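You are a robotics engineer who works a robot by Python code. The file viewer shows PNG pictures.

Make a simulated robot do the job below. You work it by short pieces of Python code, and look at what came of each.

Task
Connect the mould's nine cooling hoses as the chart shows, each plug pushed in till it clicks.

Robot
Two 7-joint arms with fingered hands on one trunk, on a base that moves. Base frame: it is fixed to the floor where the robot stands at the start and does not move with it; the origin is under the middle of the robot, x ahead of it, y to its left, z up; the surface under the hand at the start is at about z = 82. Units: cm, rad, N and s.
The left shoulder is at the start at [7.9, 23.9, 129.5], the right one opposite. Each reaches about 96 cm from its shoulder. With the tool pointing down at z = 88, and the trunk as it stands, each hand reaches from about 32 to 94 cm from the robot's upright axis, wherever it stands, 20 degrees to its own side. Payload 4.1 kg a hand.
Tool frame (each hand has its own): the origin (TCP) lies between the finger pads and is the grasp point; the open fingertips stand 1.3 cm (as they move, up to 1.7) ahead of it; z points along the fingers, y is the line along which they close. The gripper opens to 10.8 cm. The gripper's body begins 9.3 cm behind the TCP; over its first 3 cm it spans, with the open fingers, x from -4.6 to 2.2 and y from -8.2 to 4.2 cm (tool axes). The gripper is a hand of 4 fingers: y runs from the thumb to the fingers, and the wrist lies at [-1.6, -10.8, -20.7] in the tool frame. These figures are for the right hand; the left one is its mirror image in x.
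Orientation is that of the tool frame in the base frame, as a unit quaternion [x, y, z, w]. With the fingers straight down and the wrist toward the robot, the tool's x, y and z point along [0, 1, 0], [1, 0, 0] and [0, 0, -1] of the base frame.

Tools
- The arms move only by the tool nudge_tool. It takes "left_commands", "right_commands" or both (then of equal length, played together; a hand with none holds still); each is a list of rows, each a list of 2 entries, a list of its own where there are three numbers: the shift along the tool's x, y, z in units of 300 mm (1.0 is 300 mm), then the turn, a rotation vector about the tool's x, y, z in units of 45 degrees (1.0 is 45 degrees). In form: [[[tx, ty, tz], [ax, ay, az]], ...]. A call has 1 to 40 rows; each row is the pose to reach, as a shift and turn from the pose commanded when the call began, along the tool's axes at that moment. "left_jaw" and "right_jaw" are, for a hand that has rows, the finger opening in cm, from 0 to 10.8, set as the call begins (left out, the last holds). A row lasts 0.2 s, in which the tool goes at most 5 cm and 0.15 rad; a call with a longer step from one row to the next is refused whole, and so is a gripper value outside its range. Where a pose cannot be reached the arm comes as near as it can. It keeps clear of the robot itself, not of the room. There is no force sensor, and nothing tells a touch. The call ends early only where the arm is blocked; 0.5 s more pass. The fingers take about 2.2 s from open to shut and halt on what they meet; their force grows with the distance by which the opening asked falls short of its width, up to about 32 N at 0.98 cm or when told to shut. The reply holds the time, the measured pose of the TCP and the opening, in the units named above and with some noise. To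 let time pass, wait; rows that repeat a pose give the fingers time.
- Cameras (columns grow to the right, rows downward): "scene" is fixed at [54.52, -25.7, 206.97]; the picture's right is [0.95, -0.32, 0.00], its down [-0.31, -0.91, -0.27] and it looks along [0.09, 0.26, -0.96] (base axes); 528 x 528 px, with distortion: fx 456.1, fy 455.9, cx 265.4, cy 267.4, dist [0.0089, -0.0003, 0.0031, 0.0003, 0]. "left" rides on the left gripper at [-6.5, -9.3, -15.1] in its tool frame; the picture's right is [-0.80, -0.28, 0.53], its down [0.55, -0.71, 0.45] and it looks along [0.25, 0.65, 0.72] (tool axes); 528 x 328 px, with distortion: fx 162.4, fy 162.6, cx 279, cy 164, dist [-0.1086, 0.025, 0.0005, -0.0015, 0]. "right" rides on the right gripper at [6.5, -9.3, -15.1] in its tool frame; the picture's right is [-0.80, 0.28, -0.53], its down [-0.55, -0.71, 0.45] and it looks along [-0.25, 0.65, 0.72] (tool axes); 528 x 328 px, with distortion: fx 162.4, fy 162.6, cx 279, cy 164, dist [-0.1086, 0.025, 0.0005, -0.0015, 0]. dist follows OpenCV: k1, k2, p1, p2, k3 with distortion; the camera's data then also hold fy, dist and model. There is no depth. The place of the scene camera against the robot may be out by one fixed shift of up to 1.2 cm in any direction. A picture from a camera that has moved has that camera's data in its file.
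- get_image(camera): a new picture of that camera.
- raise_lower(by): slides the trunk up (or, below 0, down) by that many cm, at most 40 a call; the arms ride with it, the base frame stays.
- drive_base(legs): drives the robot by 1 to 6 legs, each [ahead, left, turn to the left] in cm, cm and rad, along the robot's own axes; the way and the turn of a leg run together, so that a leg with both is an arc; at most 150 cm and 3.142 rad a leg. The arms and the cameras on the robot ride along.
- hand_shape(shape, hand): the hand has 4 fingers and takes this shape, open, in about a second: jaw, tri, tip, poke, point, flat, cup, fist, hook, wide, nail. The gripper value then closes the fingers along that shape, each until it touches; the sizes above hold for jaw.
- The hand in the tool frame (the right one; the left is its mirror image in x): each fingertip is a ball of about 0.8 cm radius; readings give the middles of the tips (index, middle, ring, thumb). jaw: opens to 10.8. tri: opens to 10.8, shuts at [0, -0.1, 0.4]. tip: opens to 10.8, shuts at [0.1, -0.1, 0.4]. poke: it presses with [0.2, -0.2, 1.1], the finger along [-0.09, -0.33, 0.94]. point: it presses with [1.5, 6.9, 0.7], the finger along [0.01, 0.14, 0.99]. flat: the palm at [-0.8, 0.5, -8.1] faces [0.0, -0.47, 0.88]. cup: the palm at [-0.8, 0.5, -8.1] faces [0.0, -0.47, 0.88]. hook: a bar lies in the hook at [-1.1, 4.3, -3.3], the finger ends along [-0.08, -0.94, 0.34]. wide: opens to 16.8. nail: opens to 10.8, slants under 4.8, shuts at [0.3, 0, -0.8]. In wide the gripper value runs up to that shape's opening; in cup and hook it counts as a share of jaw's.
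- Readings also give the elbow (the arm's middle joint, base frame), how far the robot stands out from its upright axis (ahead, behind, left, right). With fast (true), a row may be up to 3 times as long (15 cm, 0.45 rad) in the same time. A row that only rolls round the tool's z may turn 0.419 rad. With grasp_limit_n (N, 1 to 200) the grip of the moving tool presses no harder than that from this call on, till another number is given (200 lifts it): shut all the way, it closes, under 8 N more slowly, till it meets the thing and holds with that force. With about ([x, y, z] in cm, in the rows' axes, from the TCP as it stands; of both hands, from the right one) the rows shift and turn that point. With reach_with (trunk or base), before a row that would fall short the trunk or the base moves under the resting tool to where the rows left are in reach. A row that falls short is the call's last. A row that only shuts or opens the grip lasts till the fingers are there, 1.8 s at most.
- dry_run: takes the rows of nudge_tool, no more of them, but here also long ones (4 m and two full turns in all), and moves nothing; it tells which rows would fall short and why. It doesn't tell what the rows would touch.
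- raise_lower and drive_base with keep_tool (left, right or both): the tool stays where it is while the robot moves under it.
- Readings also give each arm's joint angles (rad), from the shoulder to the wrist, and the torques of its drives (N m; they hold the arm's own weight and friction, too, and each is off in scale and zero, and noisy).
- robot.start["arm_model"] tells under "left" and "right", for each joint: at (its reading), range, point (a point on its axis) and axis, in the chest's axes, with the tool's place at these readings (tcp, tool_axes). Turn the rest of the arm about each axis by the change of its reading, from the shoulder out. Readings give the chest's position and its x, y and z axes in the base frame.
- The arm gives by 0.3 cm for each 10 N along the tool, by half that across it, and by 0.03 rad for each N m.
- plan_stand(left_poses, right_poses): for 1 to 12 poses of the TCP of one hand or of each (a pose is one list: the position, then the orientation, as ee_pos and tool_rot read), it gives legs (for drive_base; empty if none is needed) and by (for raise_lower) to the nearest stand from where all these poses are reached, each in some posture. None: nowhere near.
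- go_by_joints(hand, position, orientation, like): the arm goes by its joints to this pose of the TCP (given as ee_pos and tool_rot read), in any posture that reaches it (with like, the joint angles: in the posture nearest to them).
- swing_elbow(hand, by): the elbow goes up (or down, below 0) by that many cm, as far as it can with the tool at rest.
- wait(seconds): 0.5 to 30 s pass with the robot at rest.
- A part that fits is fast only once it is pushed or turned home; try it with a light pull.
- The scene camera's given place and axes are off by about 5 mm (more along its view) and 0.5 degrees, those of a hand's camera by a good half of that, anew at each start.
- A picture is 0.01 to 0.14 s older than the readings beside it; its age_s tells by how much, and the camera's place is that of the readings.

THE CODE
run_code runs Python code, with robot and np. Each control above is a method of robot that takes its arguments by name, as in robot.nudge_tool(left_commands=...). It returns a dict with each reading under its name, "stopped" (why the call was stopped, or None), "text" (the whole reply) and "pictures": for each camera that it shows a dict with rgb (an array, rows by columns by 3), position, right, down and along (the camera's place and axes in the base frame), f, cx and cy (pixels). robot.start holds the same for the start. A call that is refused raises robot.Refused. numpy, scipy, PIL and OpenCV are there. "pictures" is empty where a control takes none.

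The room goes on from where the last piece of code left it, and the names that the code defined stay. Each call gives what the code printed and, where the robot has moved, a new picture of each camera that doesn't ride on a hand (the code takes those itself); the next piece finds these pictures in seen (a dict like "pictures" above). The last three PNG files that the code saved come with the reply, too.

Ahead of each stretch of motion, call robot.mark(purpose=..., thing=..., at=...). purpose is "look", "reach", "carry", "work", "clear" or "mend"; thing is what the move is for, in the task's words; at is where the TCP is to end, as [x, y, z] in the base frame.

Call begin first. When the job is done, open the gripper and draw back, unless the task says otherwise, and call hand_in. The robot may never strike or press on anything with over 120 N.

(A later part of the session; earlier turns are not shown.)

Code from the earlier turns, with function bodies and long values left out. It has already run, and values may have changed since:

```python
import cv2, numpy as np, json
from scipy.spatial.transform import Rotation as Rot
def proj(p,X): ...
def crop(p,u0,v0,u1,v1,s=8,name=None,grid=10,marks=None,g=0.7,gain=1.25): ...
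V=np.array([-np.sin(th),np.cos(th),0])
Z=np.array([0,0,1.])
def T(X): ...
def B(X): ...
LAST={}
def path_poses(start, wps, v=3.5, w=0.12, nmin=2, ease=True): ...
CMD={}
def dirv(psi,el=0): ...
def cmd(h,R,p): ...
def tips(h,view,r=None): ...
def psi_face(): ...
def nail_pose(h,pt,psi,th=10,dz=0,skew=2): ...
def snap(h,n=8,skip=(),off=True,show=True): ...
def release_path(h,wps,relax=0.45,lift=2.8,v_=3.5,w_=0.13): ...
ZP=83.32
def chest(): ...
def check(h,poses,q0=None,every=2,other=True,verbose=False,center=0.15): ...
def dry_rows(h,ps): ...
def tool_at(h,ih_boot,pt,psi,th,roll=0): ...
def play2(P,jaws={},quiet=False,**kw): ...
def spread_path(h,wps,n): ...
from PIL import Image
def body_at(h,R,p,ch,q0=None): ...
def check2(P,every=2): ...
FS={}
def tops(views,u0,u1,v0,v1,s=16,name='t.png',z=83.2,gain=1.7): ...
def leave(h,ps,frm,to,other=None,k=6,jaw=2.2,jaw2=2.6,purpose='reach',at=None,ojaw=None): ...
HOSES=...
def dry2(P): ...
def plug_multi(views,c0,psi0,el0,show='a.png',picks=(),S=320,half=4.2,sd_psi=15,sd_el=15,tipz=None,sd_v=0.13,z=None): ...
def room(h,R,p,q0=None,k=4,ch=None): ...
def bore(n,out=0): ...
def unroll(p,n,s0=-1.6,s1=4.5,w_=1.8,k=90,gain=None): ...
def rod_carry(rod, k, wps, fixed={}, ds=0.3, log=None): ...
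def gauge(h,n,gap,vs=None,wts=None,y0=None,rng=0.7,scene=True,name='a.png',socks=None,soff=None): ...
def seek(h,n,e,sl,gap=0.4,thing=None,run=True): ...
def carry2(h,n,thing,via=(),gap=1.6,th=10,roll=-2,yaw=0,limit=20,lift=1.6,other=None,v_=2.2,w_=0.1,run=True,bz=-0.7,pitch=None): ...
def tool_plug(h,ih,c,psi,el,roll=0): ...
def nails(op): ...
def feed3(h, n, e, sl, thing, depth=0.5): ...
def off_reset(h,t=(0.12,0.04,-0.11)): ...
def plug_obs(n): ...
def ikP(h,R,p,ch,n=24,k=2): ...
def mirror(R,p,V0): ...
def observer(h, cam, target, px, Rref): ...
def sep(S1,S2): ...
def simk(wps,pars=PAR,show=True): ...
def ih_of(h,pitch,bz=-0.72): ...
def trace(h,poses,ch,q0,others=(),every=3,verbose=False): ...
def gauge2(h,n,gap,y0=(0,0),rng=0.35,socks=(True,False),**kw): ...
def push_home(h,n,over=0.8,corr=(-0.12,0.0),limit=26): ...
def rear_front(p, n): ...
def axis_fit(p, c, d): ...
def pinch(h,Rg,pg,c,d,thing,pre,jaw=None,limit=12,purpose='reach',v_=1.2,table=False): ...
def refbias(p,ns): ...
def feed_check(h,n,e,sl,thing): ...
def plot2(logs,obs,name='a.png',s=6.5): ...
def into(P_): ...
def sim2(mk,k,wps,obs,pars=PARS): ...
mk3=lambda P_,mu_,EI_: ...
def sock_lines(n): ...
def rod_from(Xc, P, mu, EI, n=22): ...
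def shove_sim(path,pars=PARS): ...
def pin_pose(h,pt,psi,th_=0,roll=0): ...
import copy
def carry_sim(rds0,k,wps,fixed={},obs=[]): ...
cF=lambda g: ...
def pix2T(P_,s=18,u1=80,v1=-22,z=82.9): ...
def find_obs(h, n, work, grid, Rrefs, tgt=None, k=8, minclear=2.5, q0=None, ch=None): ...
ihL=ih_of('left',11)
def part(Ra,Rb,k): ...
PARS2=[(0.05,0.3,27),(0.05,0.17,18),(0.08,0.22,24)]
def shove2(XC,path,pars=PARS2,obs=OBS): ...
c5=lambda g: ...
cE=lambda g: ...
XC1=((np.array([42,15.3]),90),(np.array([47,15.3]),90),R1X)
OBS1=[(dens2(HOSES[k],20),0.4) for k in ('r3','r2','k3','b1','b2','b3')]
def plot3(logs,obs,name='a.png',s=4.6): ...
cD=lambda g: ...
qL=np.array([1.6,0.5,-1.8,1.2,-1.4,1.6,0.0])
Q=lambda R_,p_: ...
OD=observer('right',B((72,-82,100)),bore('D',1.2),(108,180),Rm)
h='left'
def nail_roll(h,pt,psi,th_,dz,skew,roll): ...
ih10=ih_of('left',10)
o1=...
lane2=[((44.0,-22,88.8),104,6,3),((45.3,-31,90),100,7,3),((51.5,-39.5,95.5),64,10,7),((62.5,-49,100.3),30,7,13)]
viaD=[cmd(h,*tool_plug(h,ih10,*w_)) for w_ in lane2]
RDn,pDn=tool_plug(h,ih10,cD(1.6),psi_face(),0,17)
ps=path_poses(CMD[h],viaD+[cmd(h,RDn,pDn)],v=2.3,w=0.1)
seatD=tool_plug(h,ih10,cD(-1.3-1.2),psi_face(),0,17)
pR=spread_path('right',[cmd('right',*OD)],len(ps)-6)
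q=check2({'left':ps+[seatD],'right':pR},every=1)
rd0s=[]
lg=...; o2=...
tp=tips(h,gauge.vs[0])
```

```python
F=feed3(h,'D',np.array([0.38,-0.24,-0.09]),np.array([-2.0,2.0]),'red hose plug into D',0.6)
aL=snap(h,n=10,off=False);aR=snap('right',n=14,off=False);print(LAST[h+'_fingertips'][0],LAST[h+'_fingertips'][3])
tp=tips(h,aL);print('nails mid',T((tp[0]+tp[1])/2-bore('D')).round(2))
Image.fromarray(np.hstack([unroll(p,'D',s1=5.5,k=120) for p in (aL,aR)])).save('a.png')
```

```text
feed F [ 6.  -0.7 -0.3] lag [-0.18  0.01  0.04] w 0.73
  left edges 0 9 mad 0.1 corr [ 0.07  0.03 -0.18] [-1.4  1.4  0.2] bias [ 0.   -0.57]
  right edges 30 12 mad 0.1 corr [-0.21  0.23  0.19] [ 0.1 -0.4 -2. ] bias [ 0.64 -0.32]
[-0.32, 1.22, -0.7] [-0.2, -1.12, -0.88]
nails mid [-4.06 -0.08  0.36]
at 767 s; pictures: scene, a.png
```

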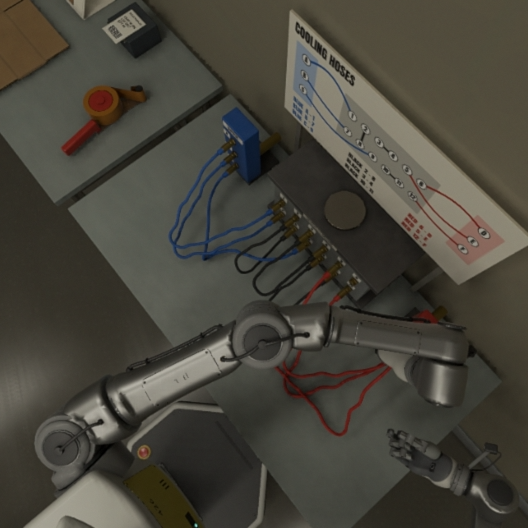

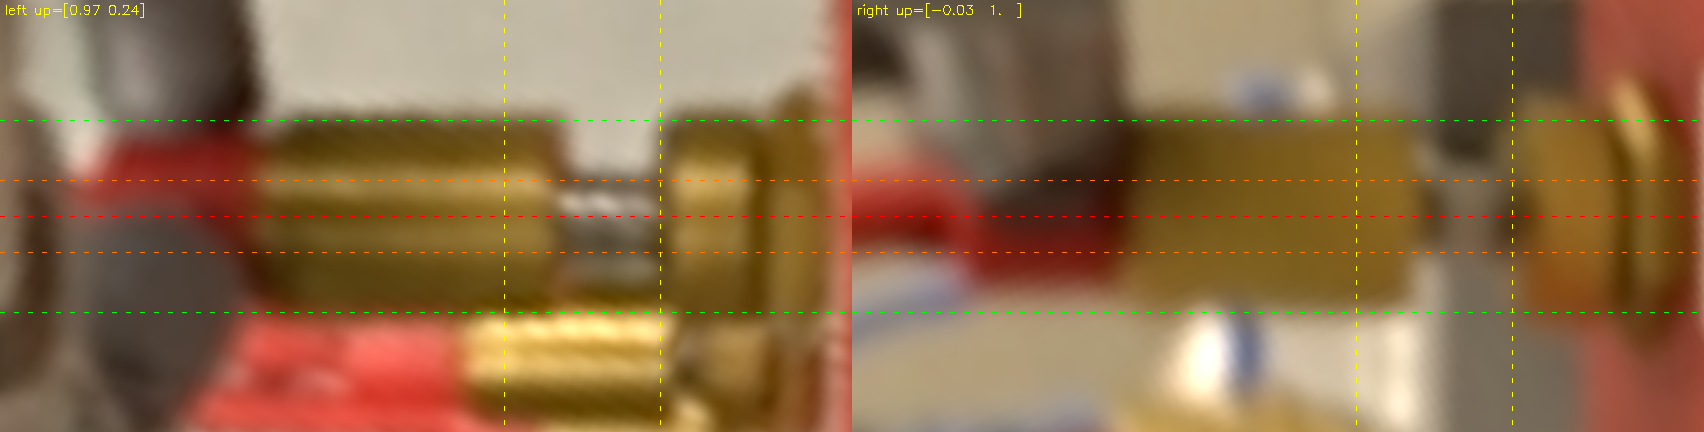

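```python
ok=push_home(h,'D',over=1.0,corr=(-0.1,-0.14),limit=27)
print(ok,rear_front(FS['seat'],'D'))
```

```text
over 1.0 F [25.7 -0.2 -1.7] lag [-0.76 -0.2   0.2 ] turn [-0.1  0.2 -0.4] w 0.7 [-0.18, 1.15, -0.67] [-0.2, -1.12, -0.88]
short of seat -0.24
pull F [-11.9   1.5   0.3] lag [ 0.44 -0.01 -0.01] gave 0.43 w 0.59
LATCHED
[-0.32, 1.07, -0.68] [-0.2, -1.12, -0.88]
True [ 2.84  0.27 -0.06]
at 770 s; pictures: scene, a.png
```

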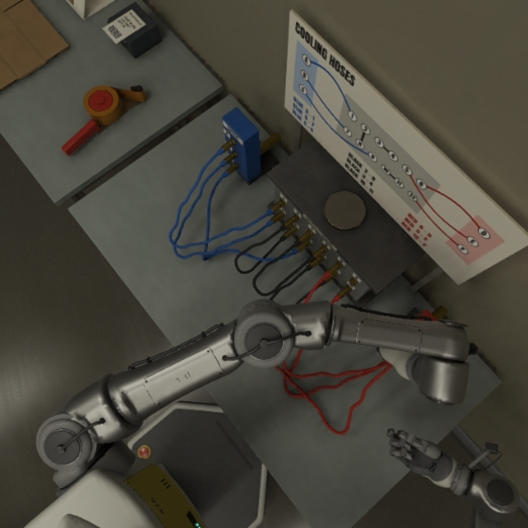

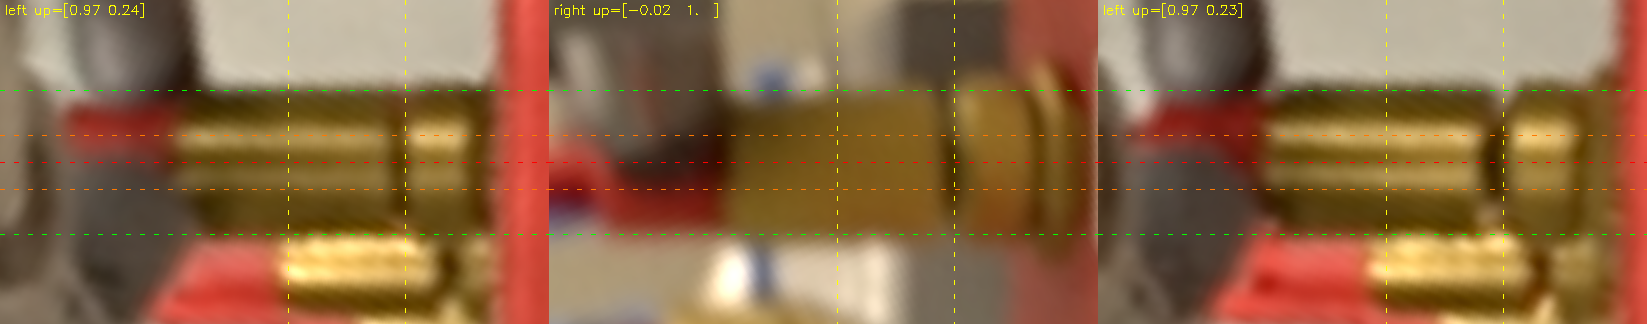

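```python
sc=snap('scene',n=12);aL=snap('left',n=10,off=False);aR=snap('right',n=12,off=False)
tops([sc],32,80,-74,-18,s=18,name='a.png')
print(proj(aR,B((45,-31,83.3))),proj(aL,B((45,-31,83.3))),proj(sc,B((45,-31,83.3))))
Image.fromarray(np.vstack([crop(aL,100,60,340,300,s=3.5,gain=1.8,grid=50),crop(aR,180,110,340,210,s=5.25,gain=1.8,grid=20)])).save('b.png')
```

```text
left edges 0 7 mad 0.09 corr [-0.    0.03 -0.3 ] [-1.2  0.3  0.2] bias [-0.   -0.47]
  right edges 30 12 mad 0.1 corr [-0.32  0.25  0.28] [-0.3 -0.1 -0.6] bias [ 0.62 -0.28]
[244.94751822 164.90504642] [196.17810096 158.25563475] [244.12188609 350.15528248]
at 770 s; pictures: a.png, b.png
```

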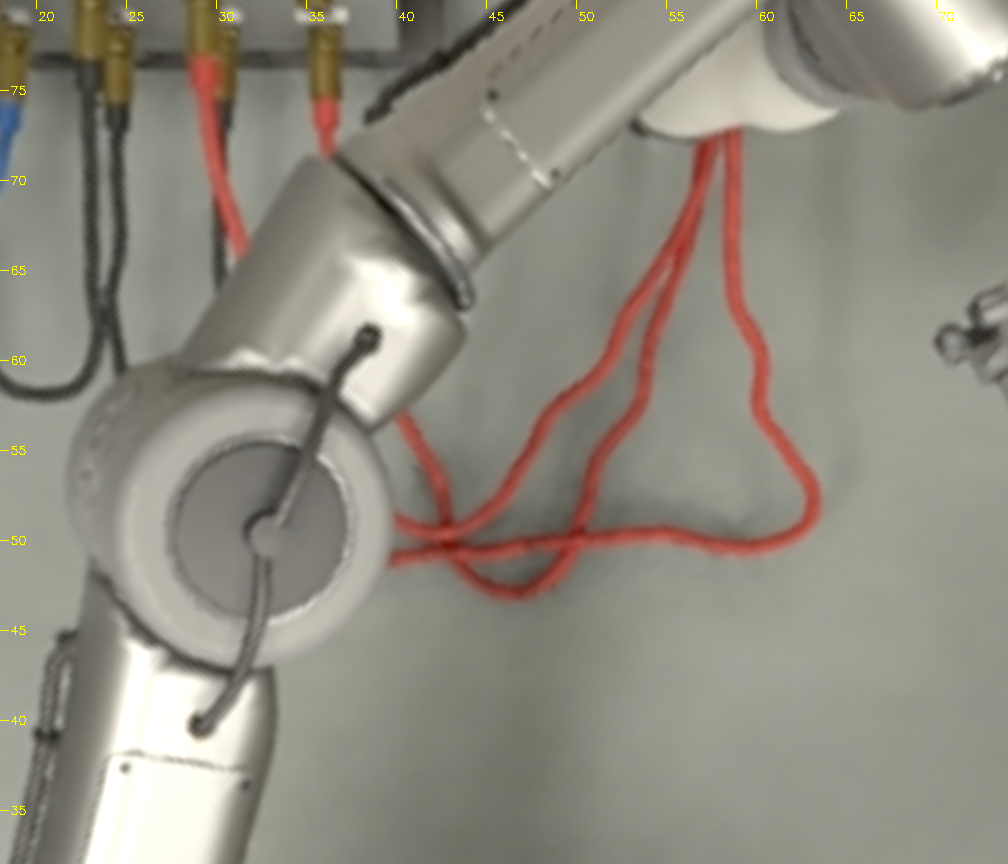

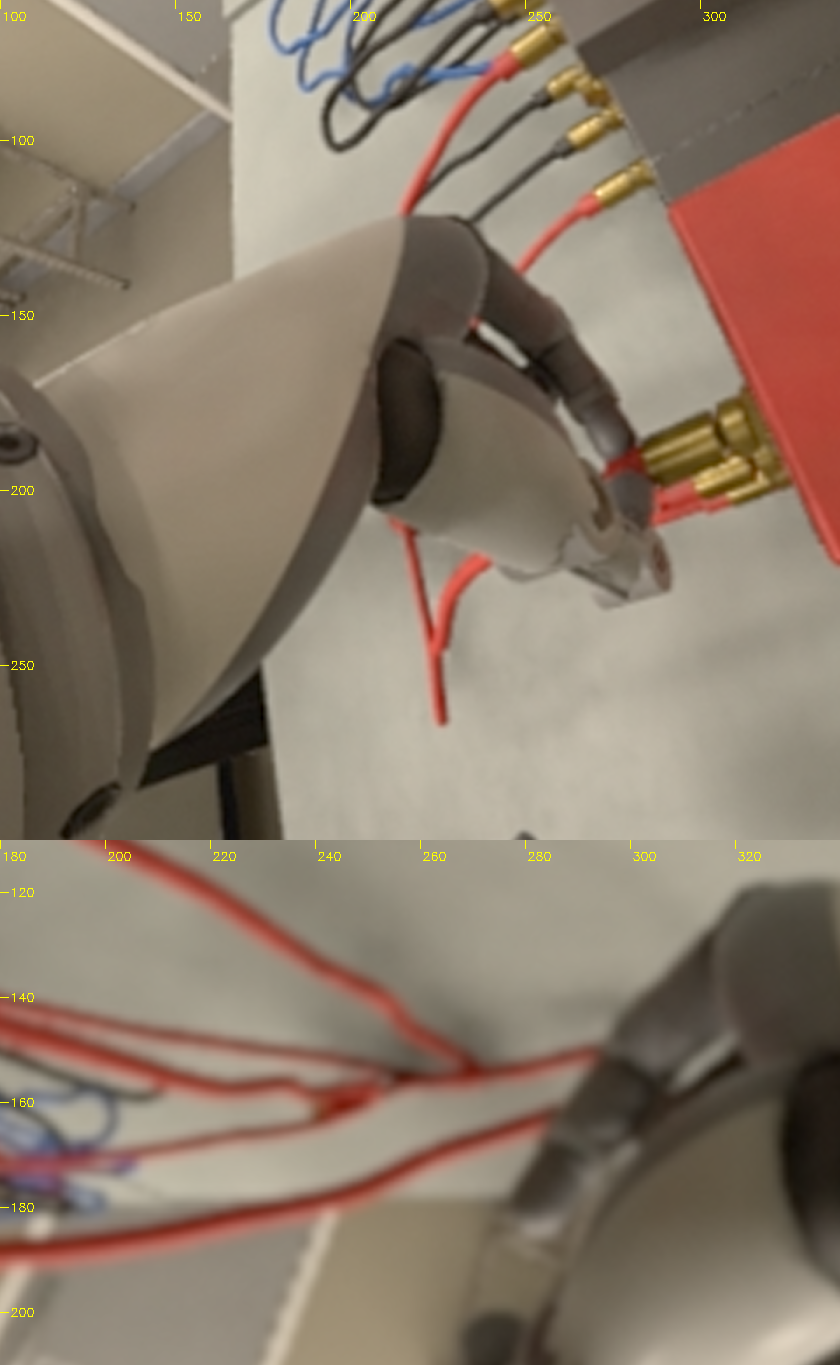

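```python
BG6=snap('right',n=40,off=False);Image.fromarray(unroll(BG6,6,s1=5.5,k=130)).save('a.png')
HOSES['r1']=np.array([(71.6,-56.7,101.3),(66,-56.8,100),(61,-57.3,96.5),(57,-59,92),(53,-62,86.5),(50,-61,84),(50.2,-52,83.6),(49.5,-44,84.3)])
h='left';R_,p_=CMD[h]
Rg6,pg6=nail_pose(h,B((48,-33.4,ZP)),98,11,dz=-0.3,skew=3)
psL_=release_path(h,[(part(R_,Rg6,0.25),B((62,-50,104))),(part(R_,Rg6,0.8),B((50,-36,95))),cmd(h,Rg6,pg6+Z*4.5)])
check(h,psL_,every=1);dry_rows(h,psL_)
```

```text
right edges 30 12 mad 0.08 corr [-0.34  0.26  0.29] [-0.3 -0.1 -0.4] bias [ 0.62 -0.22]
rows 20 margin 0.23 ik err 0.0 q end [1.59, 0.8, -1.97, 1.6, -0.86, 1.38, 1.04]
   [(1.5, ('dip', 'pD'), 2), (2.2, ('ring', 'h_r1'), 0), (2.2, ('thumbIP', 'pD'), 2), (2.3, ('mid', 'h_r1'), 2), (3.3, ('pip', 'pD'), 2), (3.3, ('wrist', 'pD'), 2), (3.5, ('thenar', 'return'), 2)]
  dry: every row is in reach
at 770 s; pictures: scene, a.png
```

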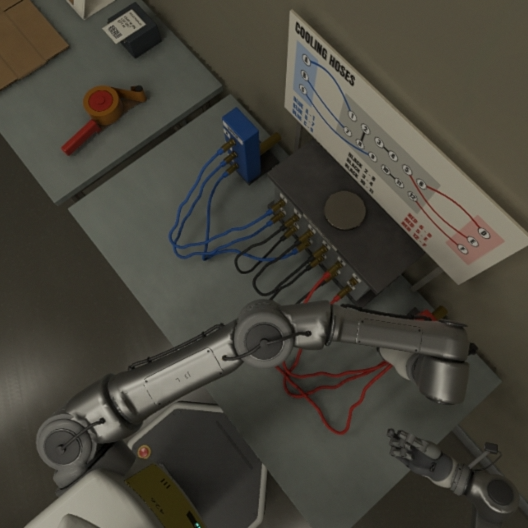

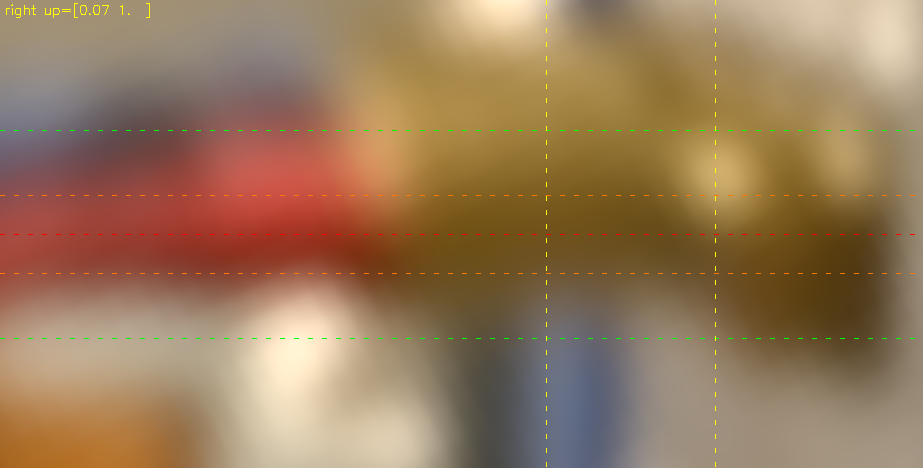

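```python
via6=[tool_plug('left',ihL,c_,a_,e_) for c_,a_,e_ in [((47.5,-31,88),96,5),((54,-30.5,94),65,9),((63,-33.5,97.6),25,5)]]
work6=[tool_at('left',np.array([-0.15,0,-0.7]),T(bore(6,g+4.4)),psi_face(),11,2) for g in (1.6,-1.3)]
qR=np.array(LAST['right_joint angles'])
for cam_ in ((71.5,-66,99.6),(71.5,-69,99.8)):
  for px in ((108,110),(108,140),(135,100)):
    Ro,po=observer('right',B(cam_),bore(6,1.2),px,CMD['right'][0])
    SR=body_at('right',Ro,po,chest(),qR)
    print(cam_,px,T(po).round(1),round(np.degrees(Rot.from_matrix(Ro@CMD['right'][0].T).magnitude())),room('right',Ro,po,k=2),[float(sep(SR,body_at('left',*w_,chest(),qL))) for w_ in [(Rg6,pg6)]+via6+work6])
```

```text
(71.5, -66, 99.6) (108, 110) [ 57.1 -53.7  98.3] 12 (0.66, [(-0.3, ('wrist', 'h_r1')), (0.5, ('mcp', 'h_r1'))]) [13.3, 12.2, 10.2, 11.8, 11.9, 12.8]
(71.5, -66, 99.6) (108, 140) [ 57.8 -53.1  96.9] 5 (0.74, [(-0.9, ('wrist', 'h_r1')), (0.6, ('thenar', 'h_r1'))]) [12.8, 11.9, 10.5, 12.3, 12.5, 13.3]
(71.5, -66, 99.6) (135, 100) [ 57.7 -52.9  99.6] 15 (0.71, [(-0.9, ('wrist', 'h_r1')), (0.4, ('mcp', 'h_r1'))]) [11.8, 11.5, 9.2, 10.8, 10.8, 11.6]
(71.5, -69, 99.8) (108, 110) [ 57.  -56.8  98.6] 12 (0.6, [(-0.9, ('pip', 'h_r1')), (1.2, ('dip', 'h_r1'))]) [16.1, 15.1, 12.4, 13.4, 13.4, 14.2]
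(71.5, -69, 99.8) (108, 140) [ 57.7 -56.2  97.1] 5 (0.69, [(-0.3, ('pip', 'h_r1')), (0.3, ('mid', 'h_r1'))]) [15.8, 14.7, 12.5, 13.9, 13.7, 14.5]
(71.5, -69, 99.8) (135, 100) [ 57.6 -56.   99.8] 15 (0.65, [(-0.0, ('pip', 'h_r1')), (1.2, ('mcp', 'h_r1'))]) [14.6, 14.3, 11.5, 12.4, 12.2, 13.1]
at 770 s; pictures: none, as the robot has not moved
```

```python
HOSES['r1b']=np.array([(71.6,-56.7,101.3),(66,-56,100.3),(61,-54.3,97.8),(56,-51.5,94),(51.5,-48,89),(52,-43.5,89),(57,-40,93),(63,-37.5,96),(71.6,-36.4,97.4)])
for cam_ in ((71.5,-67,99.7),):
  for a in (0.35,0.55,0.75):
   for px in ((108,140),(108,200),(150,140)):
    Ro,po=observer('right',B(cam_),bore(6,1.2),px,Rot.from_rotvec(V*a).as_matrix()@CMD['right'][0])
    SR=body_at('right',Ro,po,chest(),qR)
    print(a,px,T(po).round(1),round(np.degrees(Rot.from_matrix(Ro@CMD['right'][0].T).magnitude())),room('right',Ro,po,k=1),[float(sep(SR,body_at('left',*w_,chest(),qL))) for w_ in [(Rg6,pg6)]+via6+work6])
```

```text
0.35 (108, 140) [ 58.1 -53.8 102.1] 20 (0.67, [(0.3, ('mcp', 'h_r1'))]) [12.4, 11.5, 8.2, 9.2, 8.8, 9.6]
0.35 (108, 200) [ 58.5 -53.1  98.7] 23 (0.74, [(0.3, ('mcp', 'h_r1'))]) [12.3, 11.1, 9.2, 11.0, 10.7, 11.3]
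0.35 (150, 140) [ 60.3 -51.9 102.5] 21 (0.86, [(-1.4, ('mcp', 'h_r1'))]) [10.2, 9.6, 7.2, 8.5, 7.6, 8.1]
0.55 (108, 140) [ 59.  -53.6 104.9] 32 (0.67, [(2.1, ('mcp', 'h_r1'))]) [11.7, 10.3, 7.3, 7.7, 6.8, 7.4]
0.55 (108, 200) [ 58.8 -53.  101.5] 34 (0.69, [(1.6, ('mcp', 'h_r1'))]) [12.2, 10.5, 7.8, 9.3, 8.6, 9.1]
0.55 (150, 140) [ 61.3 -51.8 104.9] 32 (0.86, [(0.6, ('mcp', 'h_r1'))]) [9.6, 8.4, 6.6, 7.4, 6.0, 6.2]
0.75 (108, 140) [ 60.5 -53.6 107.4] 43 (0.67, [(3.9, ('mcp', 'h_r1'))]) [11.6, 9.4, 6.2, 6.9, 5.4, 5.6]
0.75 (108, 200) [ 59.7 -52.8 104.2] 45 (0.64, [(3.4, ('mcp', 'h_r1'))]) [11.6, 10.1, 6.8, 7.8, 6.7, 7.0]
0.75 (150, 140) [ 62.7 -51.8 107. ] 43 (0.88, [(2.5, ('mcp', 'h_r1b'))]) [9.7, 7.7, 5.0, 6.2, 5.0, 4.7]
at 770 s; pictures: none, as the robot has not moved
```

```python
O6=observer('right',B((71.5,-67.5,99.7)),bore(6,1.2),(108,140),Rot.from_rotvec(V*0.75).as_matrix()@CMD['right'][0]);R1F=HOSES.pop('r1b')
Rr_,pr_=CMD['right'];pR=spread_path('right',[(part(Rr_,O6[0],0.7),B((60,-64,104.5))),cmd('right',*O6)],12)
print(len(pR),len(psL_));k0=len(psL_)-len(pR)
P={'left':psL_,'right':[CMD['right']]*k0+pR};q=check2(P,every=1);dry2(P)
```

```text
11 20
rows 20 margins {'left': np.float64(0.23), 'right': np.float64(0.47)} ik 0.0 {'left': [1.6, 0.8, -2.0, 1.6, -0.9, 1.4, 1.0], 'right': [1.0, 0.9, -1.3, 1.4, -0.1, 1.3, -1.1]}
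  arms (12.4, (19, 'w6', 'dip')) [(1.5, ('l', 'dip', 'pD'), 2), (2.2, ('l', 'ring', 'h_r1'), 0), (2.2, ('l', 'thumbIP', 'pD'), 2), (2.3, ('l', 'mid', 'h_r1'), 2), (3.3, ('l', 'pip', 'pD'), 2), (3.3, ('l', 'wrist', 'pD'), 2)]
  dry2: every row is in reach
at 770 s; pictures: scene
```

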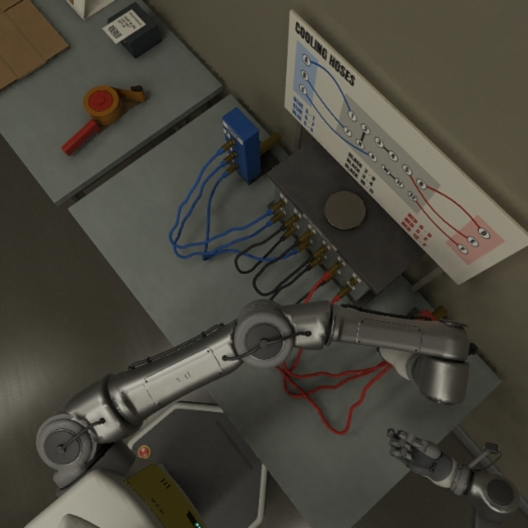

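```python
r=leave('left',psL_,'red hose plug in D','red hose plug for port 6',other=[CMD['right']]*(k0-6)+pR,k=6,at=pg6,jaw=2.1,jaw2=2.4)
aL=snap('left',n=10);aR=snap('right',n=10);sc=snap('scene',n=8)
Image.fromarray(np.vstack([crop(aL,0,0,528,328,s=2,gain=1.8,grid=50),crop(aR,0,0,528,328,s=2,gain=1.8,grid=50)])).save('c.png')
tops([aL,sc],38,60,-46,-22,s=24,name='b.png',z=83.2)
BG6=snap('right',n=40,off=False);Image.fromarray(unroll(BG6,6,s1=5.5,k=130)).save('a.png')
```

```text
left t 776.8 T [ 47.78 -33.14  86.89] err [-0.02  0.35 -0.2 ] [-0.16  0.27 -0.11] [-0.  0. -2.] w 2.21 tips [-0.22, 1.88, -0.65] [0.04, -2.01, -0.9] 
  q [1.53, 0.82, -1.87, 1.6, -0.92, 1.44, 1.09] tau [22.79, 7.48, 7.86, -0.56, 1.32, 0.59, 0.1] chest z 117.41
right t 776.8 T [ 60.34 -54.13 107.53] err [-0.02  0.3   0.2 ] [ 0.05  0.2  -0.03] [-1. -0. -1.] w 2.21 tips [0.2, 1.86, -0.71] [-0.01, -1.85, -0.95] 
  q [0.99, 0.88, -1.22, 1.44, -0.08, 1.34, -1.09] tau [19.53, 8.41, 9.08, 2.23, 0.7, 0.35, -0.14] chest z 117.41
  left no edges
  off [-0.02  0.35 -0.2 ] [-0.2  0.  -1.7]
Traceback (most recent call last):
  File "code485", line 2, in <module>
    aL=snap('left',n=10);aR=snap('right',n=10);sc=snap('scene',n=8)
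                            ~~~~^^^^^^^^^^^^^^
  File "code41", line 7, in snap
    note_mount(h,p,LAST);q=locate2(C(p),skip,show);q['raw']=p
                           ~~~~~~~^^^^^^^^^^^^^^^^
  File "code38", line 73, in locate2
    E=mould_edges(corr(q,x[:6]),rng_,skip=skip)
  File "code38", line 62, in mould_edges
    X,N,Tg=sil_samples(p,bore(n,-0.55),bore(n,-0.3),SR,2,rim=None if n in DONE else (bore(n),SR-0.08),nr=3,arc=(-35,35))
                                                                                             ~~^~~~~
TypeError: unsupported operand type(s) for -: 'list' and 'float'
at 777 s; pictures: scene
```

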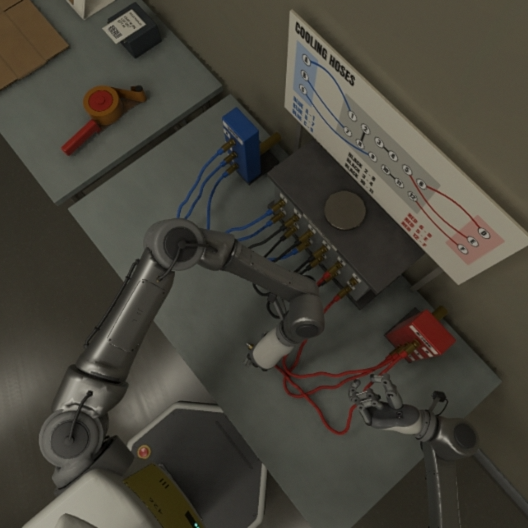

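```python
import linecache,re,types
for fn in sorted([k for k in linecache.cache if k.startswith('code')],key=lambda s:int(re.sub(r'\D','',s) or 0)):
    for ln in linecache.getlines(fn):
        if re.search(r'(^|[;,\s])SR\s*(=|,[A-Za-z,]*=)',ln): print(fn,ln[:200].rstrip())
used=set()
def names(co):
    used.update(co.co_names)
    for c_ in co.co_consts:
        if isinstance(c_,types.CodeType): names(c_)
for k,f in list(globals().items()):
    if isinstance(f,types.FunctionType) and f.__code__.co_filename.startswith('code'): names(f.__code__)
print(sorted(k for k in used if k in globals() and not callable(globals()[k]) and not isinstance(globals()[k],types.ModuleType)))
```

```text
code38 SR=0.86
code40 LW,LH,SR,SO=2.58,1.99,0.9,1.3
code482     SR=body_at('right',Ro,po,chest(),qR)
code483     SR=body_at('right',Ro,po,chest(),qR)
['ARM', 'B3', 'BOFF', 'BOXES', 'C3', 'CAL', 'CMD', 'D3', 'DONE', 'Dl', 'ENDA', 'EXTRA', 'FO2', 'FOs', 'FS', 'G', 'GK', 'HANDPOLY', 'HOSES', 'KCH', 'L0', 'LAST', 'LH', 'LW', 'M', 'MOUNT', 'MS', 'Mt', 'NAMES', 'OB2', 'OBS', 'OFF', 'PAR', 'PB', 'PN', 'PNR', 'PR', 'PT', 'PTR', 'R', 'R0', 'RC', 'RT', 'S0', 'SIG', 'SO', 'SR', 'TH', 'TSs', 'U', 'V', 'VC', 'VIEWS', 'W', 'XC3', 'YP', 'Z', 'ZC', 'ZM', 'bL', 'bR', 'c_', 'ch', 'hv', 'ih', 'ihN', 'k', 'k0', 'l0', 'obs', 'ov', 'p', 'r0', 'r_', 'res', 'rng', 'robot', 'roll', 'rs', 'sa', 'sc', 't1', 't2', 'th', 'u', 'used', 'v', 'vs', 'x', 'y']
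at 777 s; pictures: none, as the robot has not moved
```

```python
SR=0.9
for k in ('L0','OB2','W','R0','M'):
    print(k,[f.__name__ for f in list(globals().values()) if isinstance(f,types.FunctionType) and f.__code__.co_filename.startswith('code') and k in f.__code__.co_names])
aL=snap('left',n=10);aR=snap('right',n=10);sc=snap('scene',n=8)
Image.fromarray(np.vstack([crop(aL,0,0,528,328,s=2,gain=1.8,grid=50),crop(aR,0,0,528,328,s=2,gain=1.8,grid=50)])).save('c.png')
tops([aL,sc],38,60,-46,-22,s=24,name='b.png',z=83.2)
BG6=snap('right',n=40,off=False);Image.fromarray(unroll(BG6,6,s1=5.5,k=130)).save('a.png')
```

```text
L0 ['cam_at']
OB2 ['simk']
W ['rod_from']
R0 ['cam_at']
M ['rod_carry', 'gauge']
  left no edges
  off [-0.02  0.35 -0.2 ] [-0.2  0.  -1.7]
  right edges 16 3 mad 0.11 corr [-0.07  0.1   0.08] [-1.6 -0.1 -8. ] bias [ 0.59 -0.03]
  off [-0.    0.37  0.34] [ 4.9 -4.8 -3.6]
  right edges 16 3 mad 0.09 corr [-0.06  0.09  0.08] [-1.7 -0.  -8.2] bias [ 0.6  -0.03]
at 777 s; pictures: c.png, b.png, a.png
```

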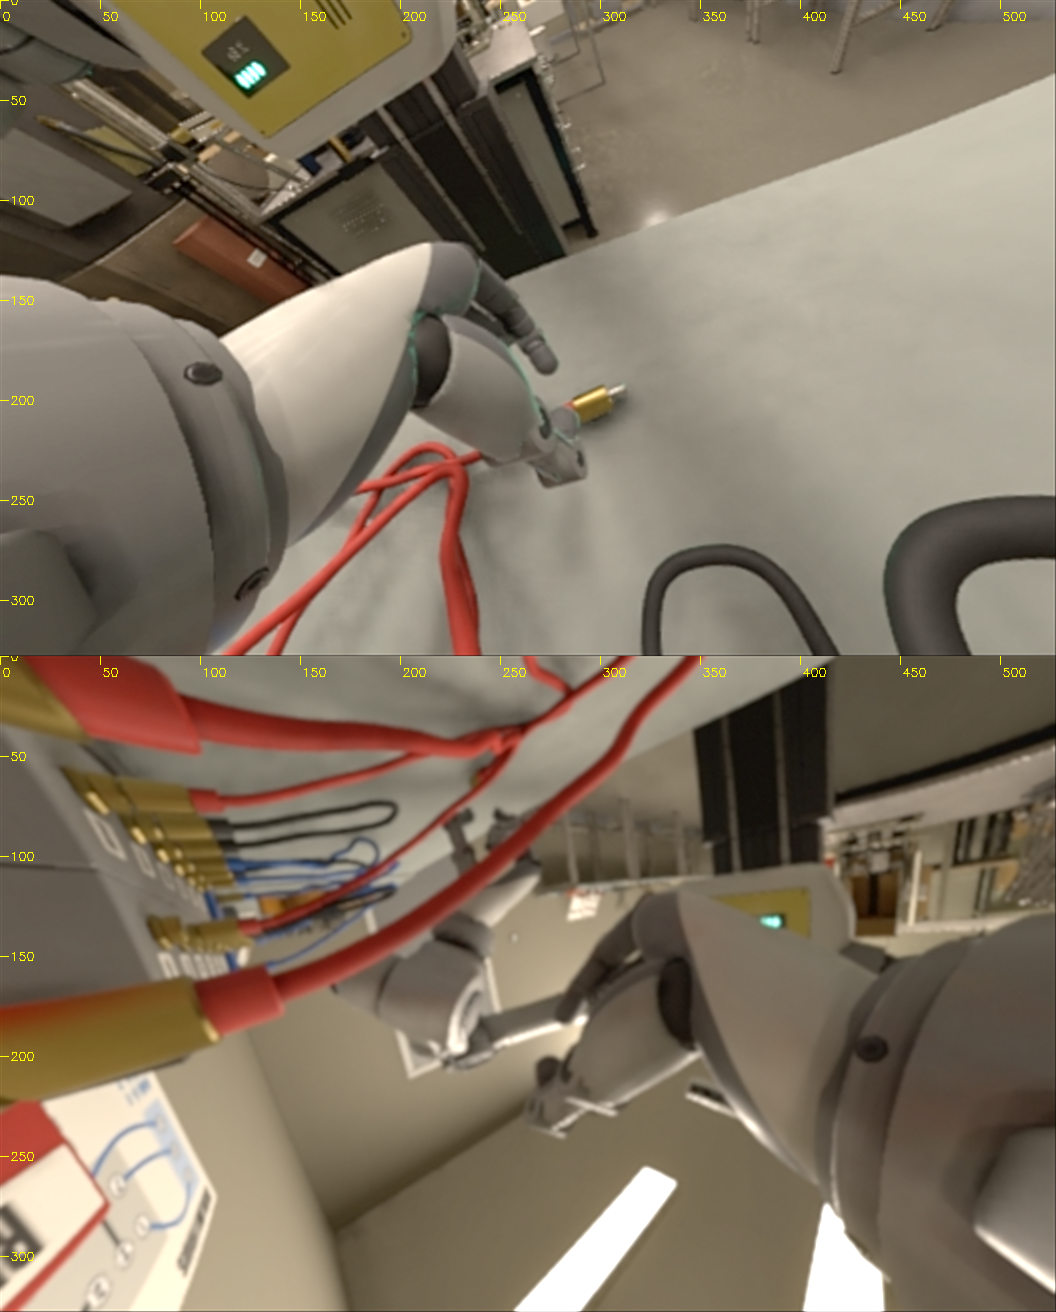

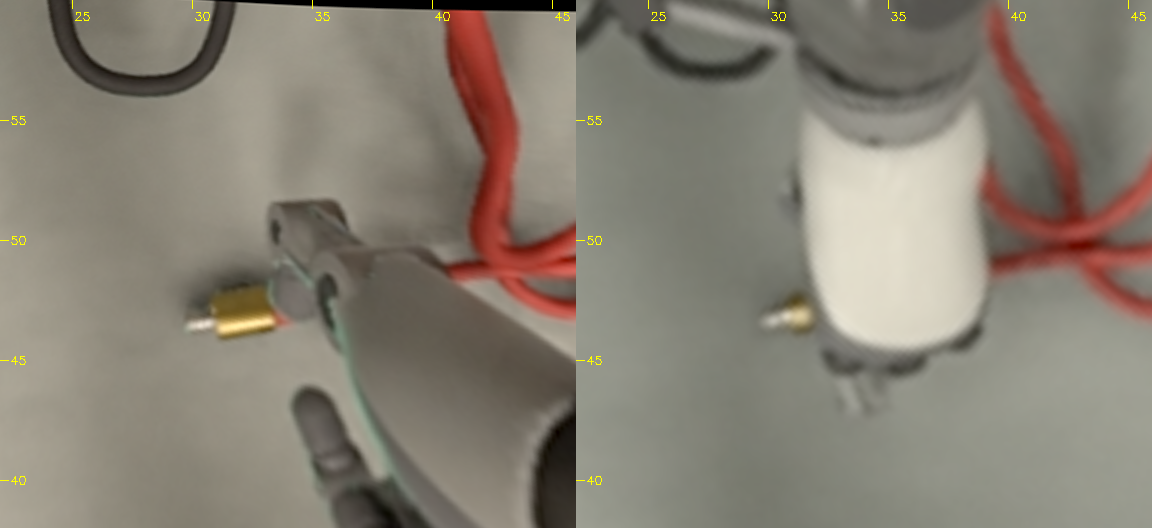

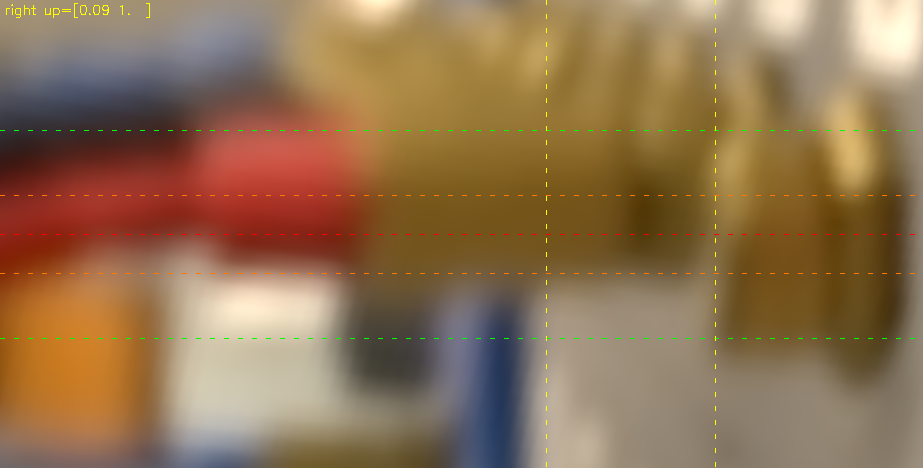

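```python
c6,p6_,e6=plug_multi([aL,sc],B((47.0,-32.2,ZP)),100,-2,show='a.png',z=(ZP+0.03,0.08),sd_el=4,S=420)
c6b,p6b,e6b=plug_multi([aL],c6,p6_,e6,show=None,z=(ZP+0.03,0.03),sd_el=2,sd_v=0.03)
```

```text
plug [ 4.705e+01 -3.216e+01  8.335e+01  9.964e+01 -1.670e+00  4.000e-02] [21, 14] boot [ 47.38 -34.08  83.41] tip z 83.28 offs [0.02 0.01 0.   0.02]
plug [ 47.05 -32.15  83.35  99.81  -1.87   0.13] [21] boot [ 47.39 -34.07  83.41] tip z 83.27 offs [ 0. -0.]
at 777 s; pictures: a.png
```

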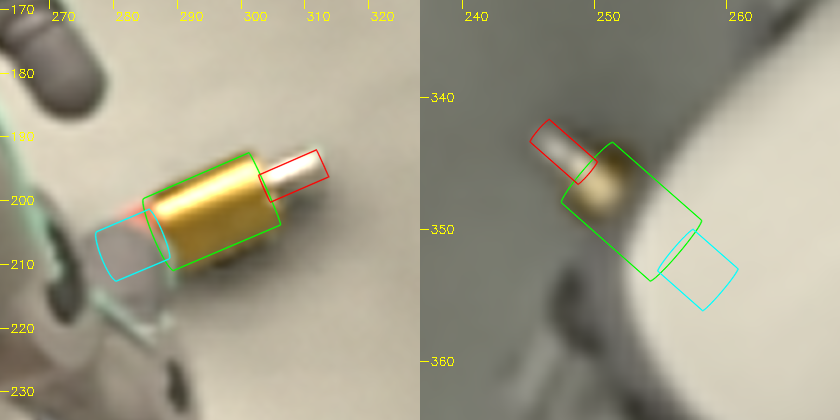

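```python
d=dirv(p6b,e6b);Rg6,pg6=nail_pose(h,c6b-d*2.02,p6b,10,dz=-0.27,skew=3);print(room(h,Rg6,pg6,k=3))
b=pinch(h,Rg6,pg6,c6b,d,'red hose plug for port 6',pg6+Z*1.4,v_=1.4)
```

```text
(0.63, [(-0.1, ('w6', 'h_r2')), (2.9, ('wrist', 'h_r2')), (3.8, ('thenar', 'h_r2'))])
down F [-0.3  0.2  0.3] [-0.22, 1.88, -0.65] [0.04, -2.01, -0.9]
true-aim [ 0.16 -0.24  0.04]
shut w 0.88 [-0.31, 1.1, -0.8] [-0.18, -1.16, -0.87] F [-0.4  0.5 -0. ]
at 781 s; pictures: scene, a.png
```

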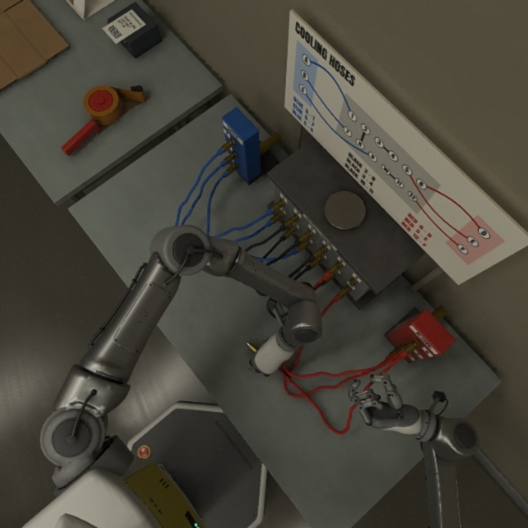

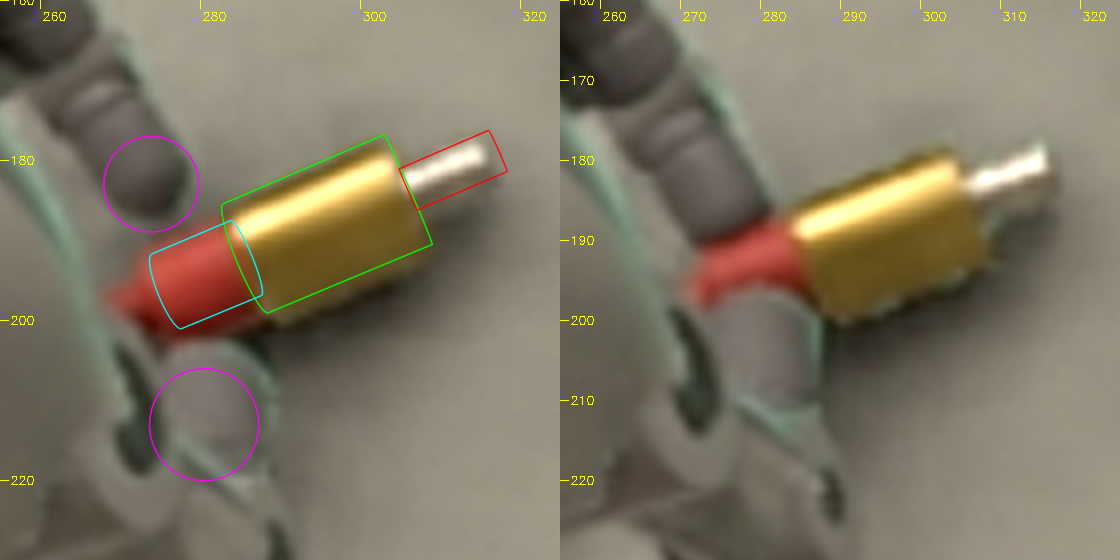

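```python
w6=[((44.8,-31.8,86),101,1),((44.6,-31.5,91),94,8),((53,-32.5,96.3),64,9),((63,-35.8,98),24,4)]
via6=[cmd(h,*tool_plug(h,ih_of(h,12),*w_)) for w_ in w6]
ps=carry2(h,6,'red hose plug for port 6',via6,gap=1.6,th=12,roll=-2,yaw=0,lift=0.9,run=False);check2({'left':ps,'right':[CMD['right']]},every=1)
c6f=lambda g:T(bore(6,g+2.5));L_=[]
for rd0,holdD in o2:
    rd=copy.deepcopy(rd0);rd.obs=OBS1;log=[];o=rod_carry(rd,0,[(*w_,0) for w_ in w6]+[(c6f(1.6),0,0,0),(c6f(-1.3),0,0,0)],fixed={1:holdD},log=log,ds=0.4);L_.append(log);print(o[1],o[2])
plot2(L_,[o_[0] for o_ in OBS1[:3]],s=5)
```

```text
rows 24 margin 0.24 ik err 0.0 q end [1.9, 0.53, -1.99, 1.29, -1.52, 1.57, -0.49]
   [(0.3, ('w6', 'h_r2'), 0), (1.2, ('thumbIP', 'table'), 0), (1.6, ('dip', 'table'), 0), (1.6, ('mid', 'h_r2'), 23), (1.8, ('mid', 'table'), 0), (1.9, ('ring', 'table'), 0), (2.1, ('dip', 'h_r2'), 23)]
  dry: every row is in reach
rows 24 margins {'left': np.float64(0.24), 'right': np.float64(0.65)} ik 0.0 {'left': [1.9, 0.5, -2.0, 1.3, -1.5, 1.6, -0.5], 'right': [1.0, 0.9, -1.2, 1.4, -0.1, 1.4, -1.1]}
  arms (5.6, (21, 'w6', 'thumbIP')) [(0.3, ('l', 'w6', 'h_r2'), 0), (1.2, ('l', 'thumbIP', 'table'), 0), (1.6, ('l', 'dip', 'table'), 0), (1.6, ('l', 'mid', 'h_r2'), 23), (1.8, ('l', 'mid', 'table'), 0), (1.9, ('l', 'ring', 'table'), 0)]
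[0.5 1.5 1.7] [-0.2 -1.6  1.5]
[0.4 1.3 1.3] [-0.1 -1.2  1. ]
[0.6 1.4 1.6] [-0.2 -1.4  1.3]
at 781 s; pictures: scene, a.png
```

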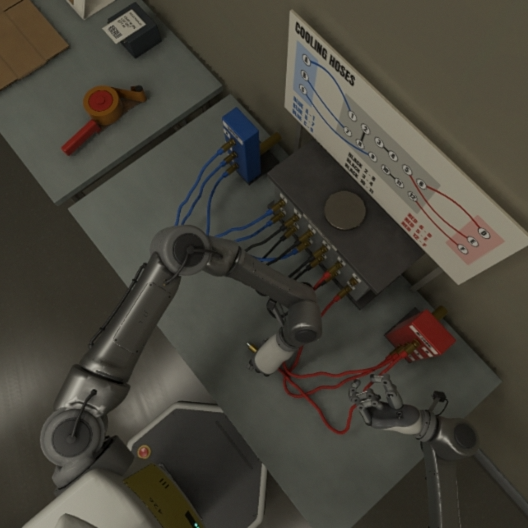

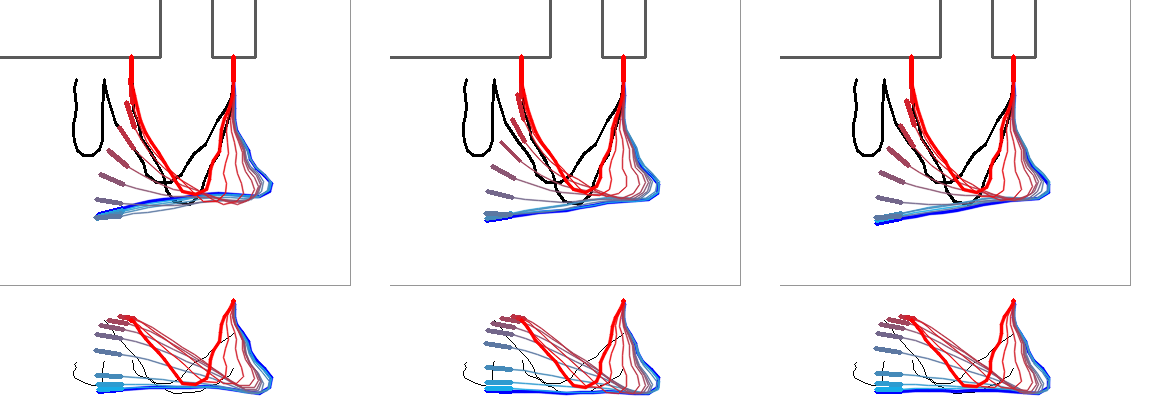

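```python
r=carry2(h,6,'red hose plug for port 6',via6,gap=1.6,th=12,roll=-2,yaw=0,lift=0.9)
def gauge6(gap,rng=0.7):
    e,sl=gauge2(h,6,gap,rng=rng,socks=(True,False))
    A=snap('right',n=30,off=False,show=False);Ac=dict(BG6);Ac['rgb']=A['rgb'];Dd=dict(BG6);Dd['rgb']=np.clip(60+(np.asarray(A['rgb'],np.float32)-np.asarray(BG6['rgb'],np.float32))*1.2,0,255)
    Image.fromarray(np.hstack([unroll(p,6,s1=gap+4.6,k=120) for p in (Ac,Dd)])).save('c.png')
    tp=tips(h,gauge.vs[0]);print('nails mid',T((tp[0]+tp[1])/2-bore(6)).round(2),LAST[h+'_fingertips'][0],LAST[h+'_fingertips'][3]);return e,sl
e,sl=gauge6(1.6)
```

```text
w 0.69 [-0.29, 1.01, -0.8] [-0.18, -1.16, -0.87]
  off [0.05 0.23 0.03] [ 0.6  0.8 -1.6]
   left [0.84 0.54] sock 0.0 [0.33 0.34] | front 2.56 y -0.08 slope -1 tip -0.1 [0.41 0.36]
   right [0.09 1.  ] sock 0.0 [0.1  0.26] | front 2.54 y 0.12 slope -1 tip 0.1 [0.35 0.18]
  GAUGE tip gap,left,up [ 1.29 -0.2   0.12] heading,el [-0.6 -1. ] resid [0. 0.] w 0.69
nails mid [-5.87 -0.23  0.38] [-0.29, 1.01, -0.8] [-0.18, -1.16, -0.87]
at 787 s; pictures: scene, a.png, b.png, c.png
```

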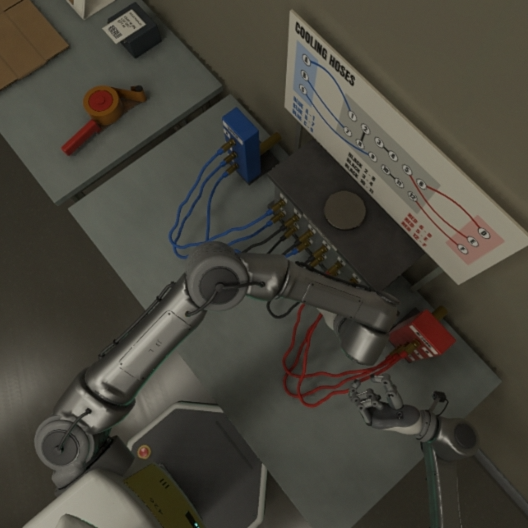

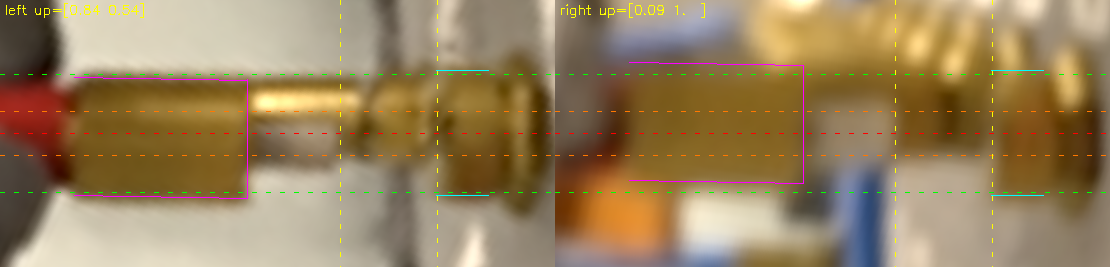

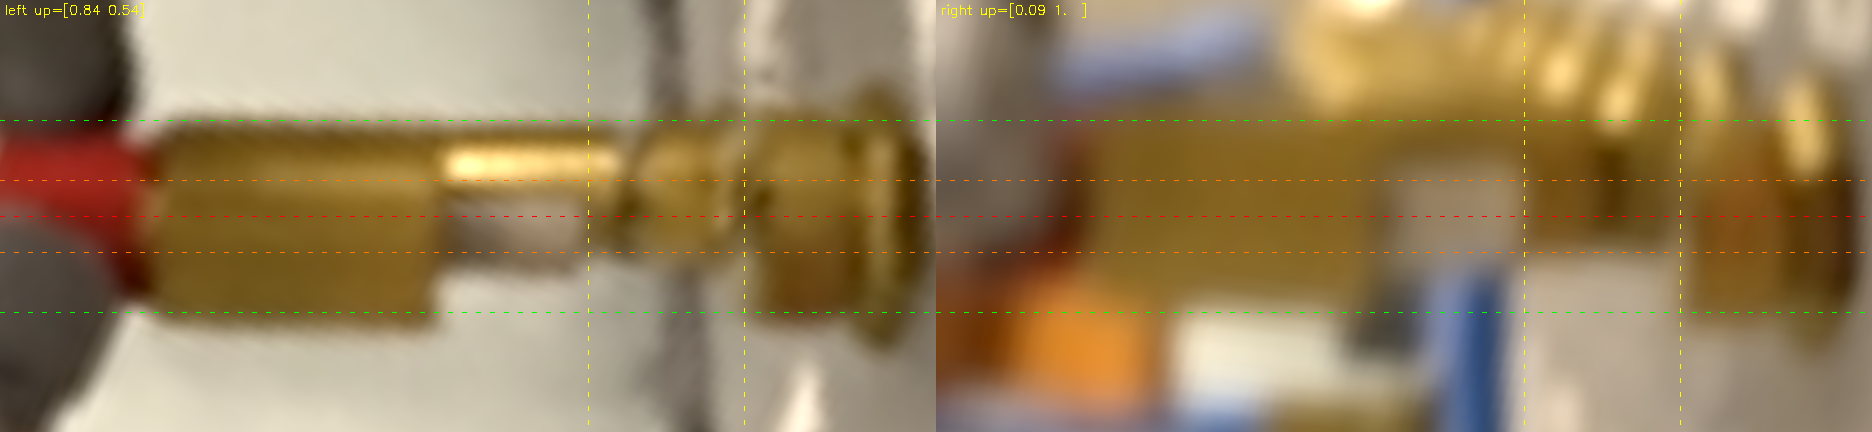

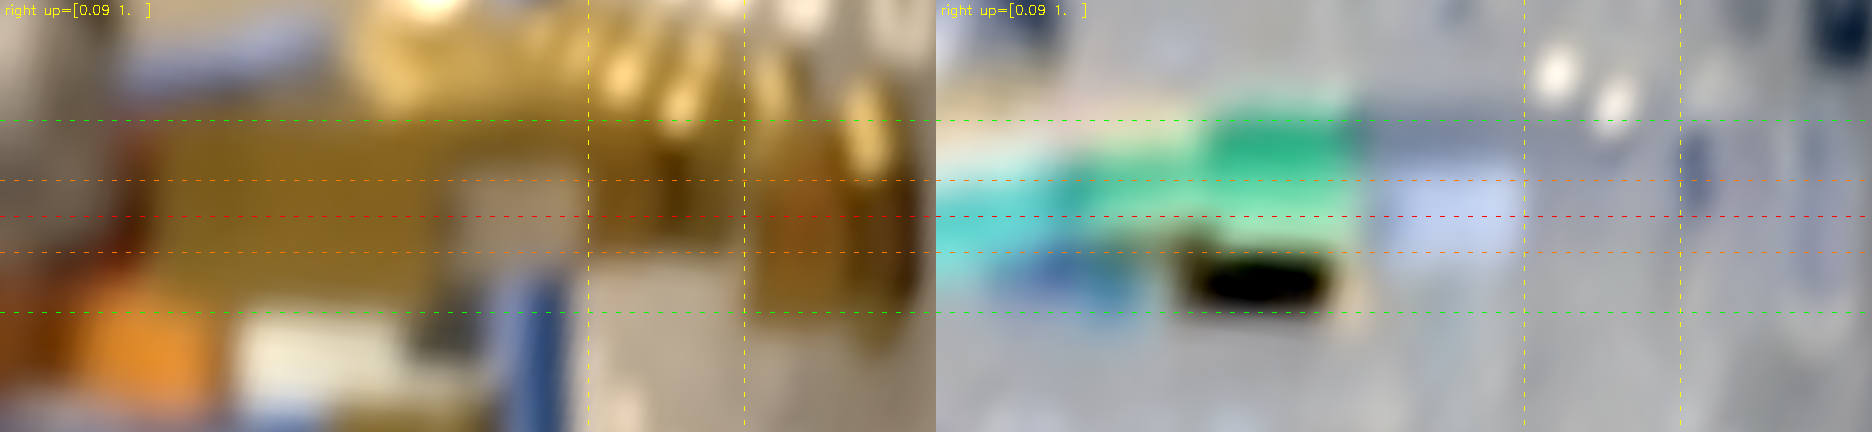

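```python
r=seek(h,6,np.array([1.32,-0.18,0.07]),np.array([-0.8,0.0]),gap=0.42,thing='red hose plug for port 6')
e,sl=gauge6(0.42,rng=0.3)
```

```text
seat clear [(1.32, 'mid', 'p5'), (1.58, 'ring', 'h_r2'), (1.62, 'dip', 'p5')] (0.39, [(1.3, ('mid', 'p5')), (1.6, ('dip', 'p5'))])
  off [-0.09  0.22  0.06] [ 1.8  1.1 -2.7]
   left [0.84 0.54] sock 0.0 [0.34 0.38] | front 1.8 y 0.02 slope 0 tip 0.02 [0.42 0.37]
   right [0.09 1.  ] sock 0.0 [0.1  0.27] | front 1.7 y 0.0 slope -2 tip -0.05 [0.1 0.3]
  GAUGE tip gap,left,up [ 0.5   0.06 -0.05] heading,el [ 1.3 -2.1] resid [-0. -0.] w 0.69
nails mid [-5.12 -0.13  0.34] [-0.29, 1.01, -0.8] [-0.18, -1.16, -0.87]
at 788 s; pictures: scene, a.png, b.png, c.png
```

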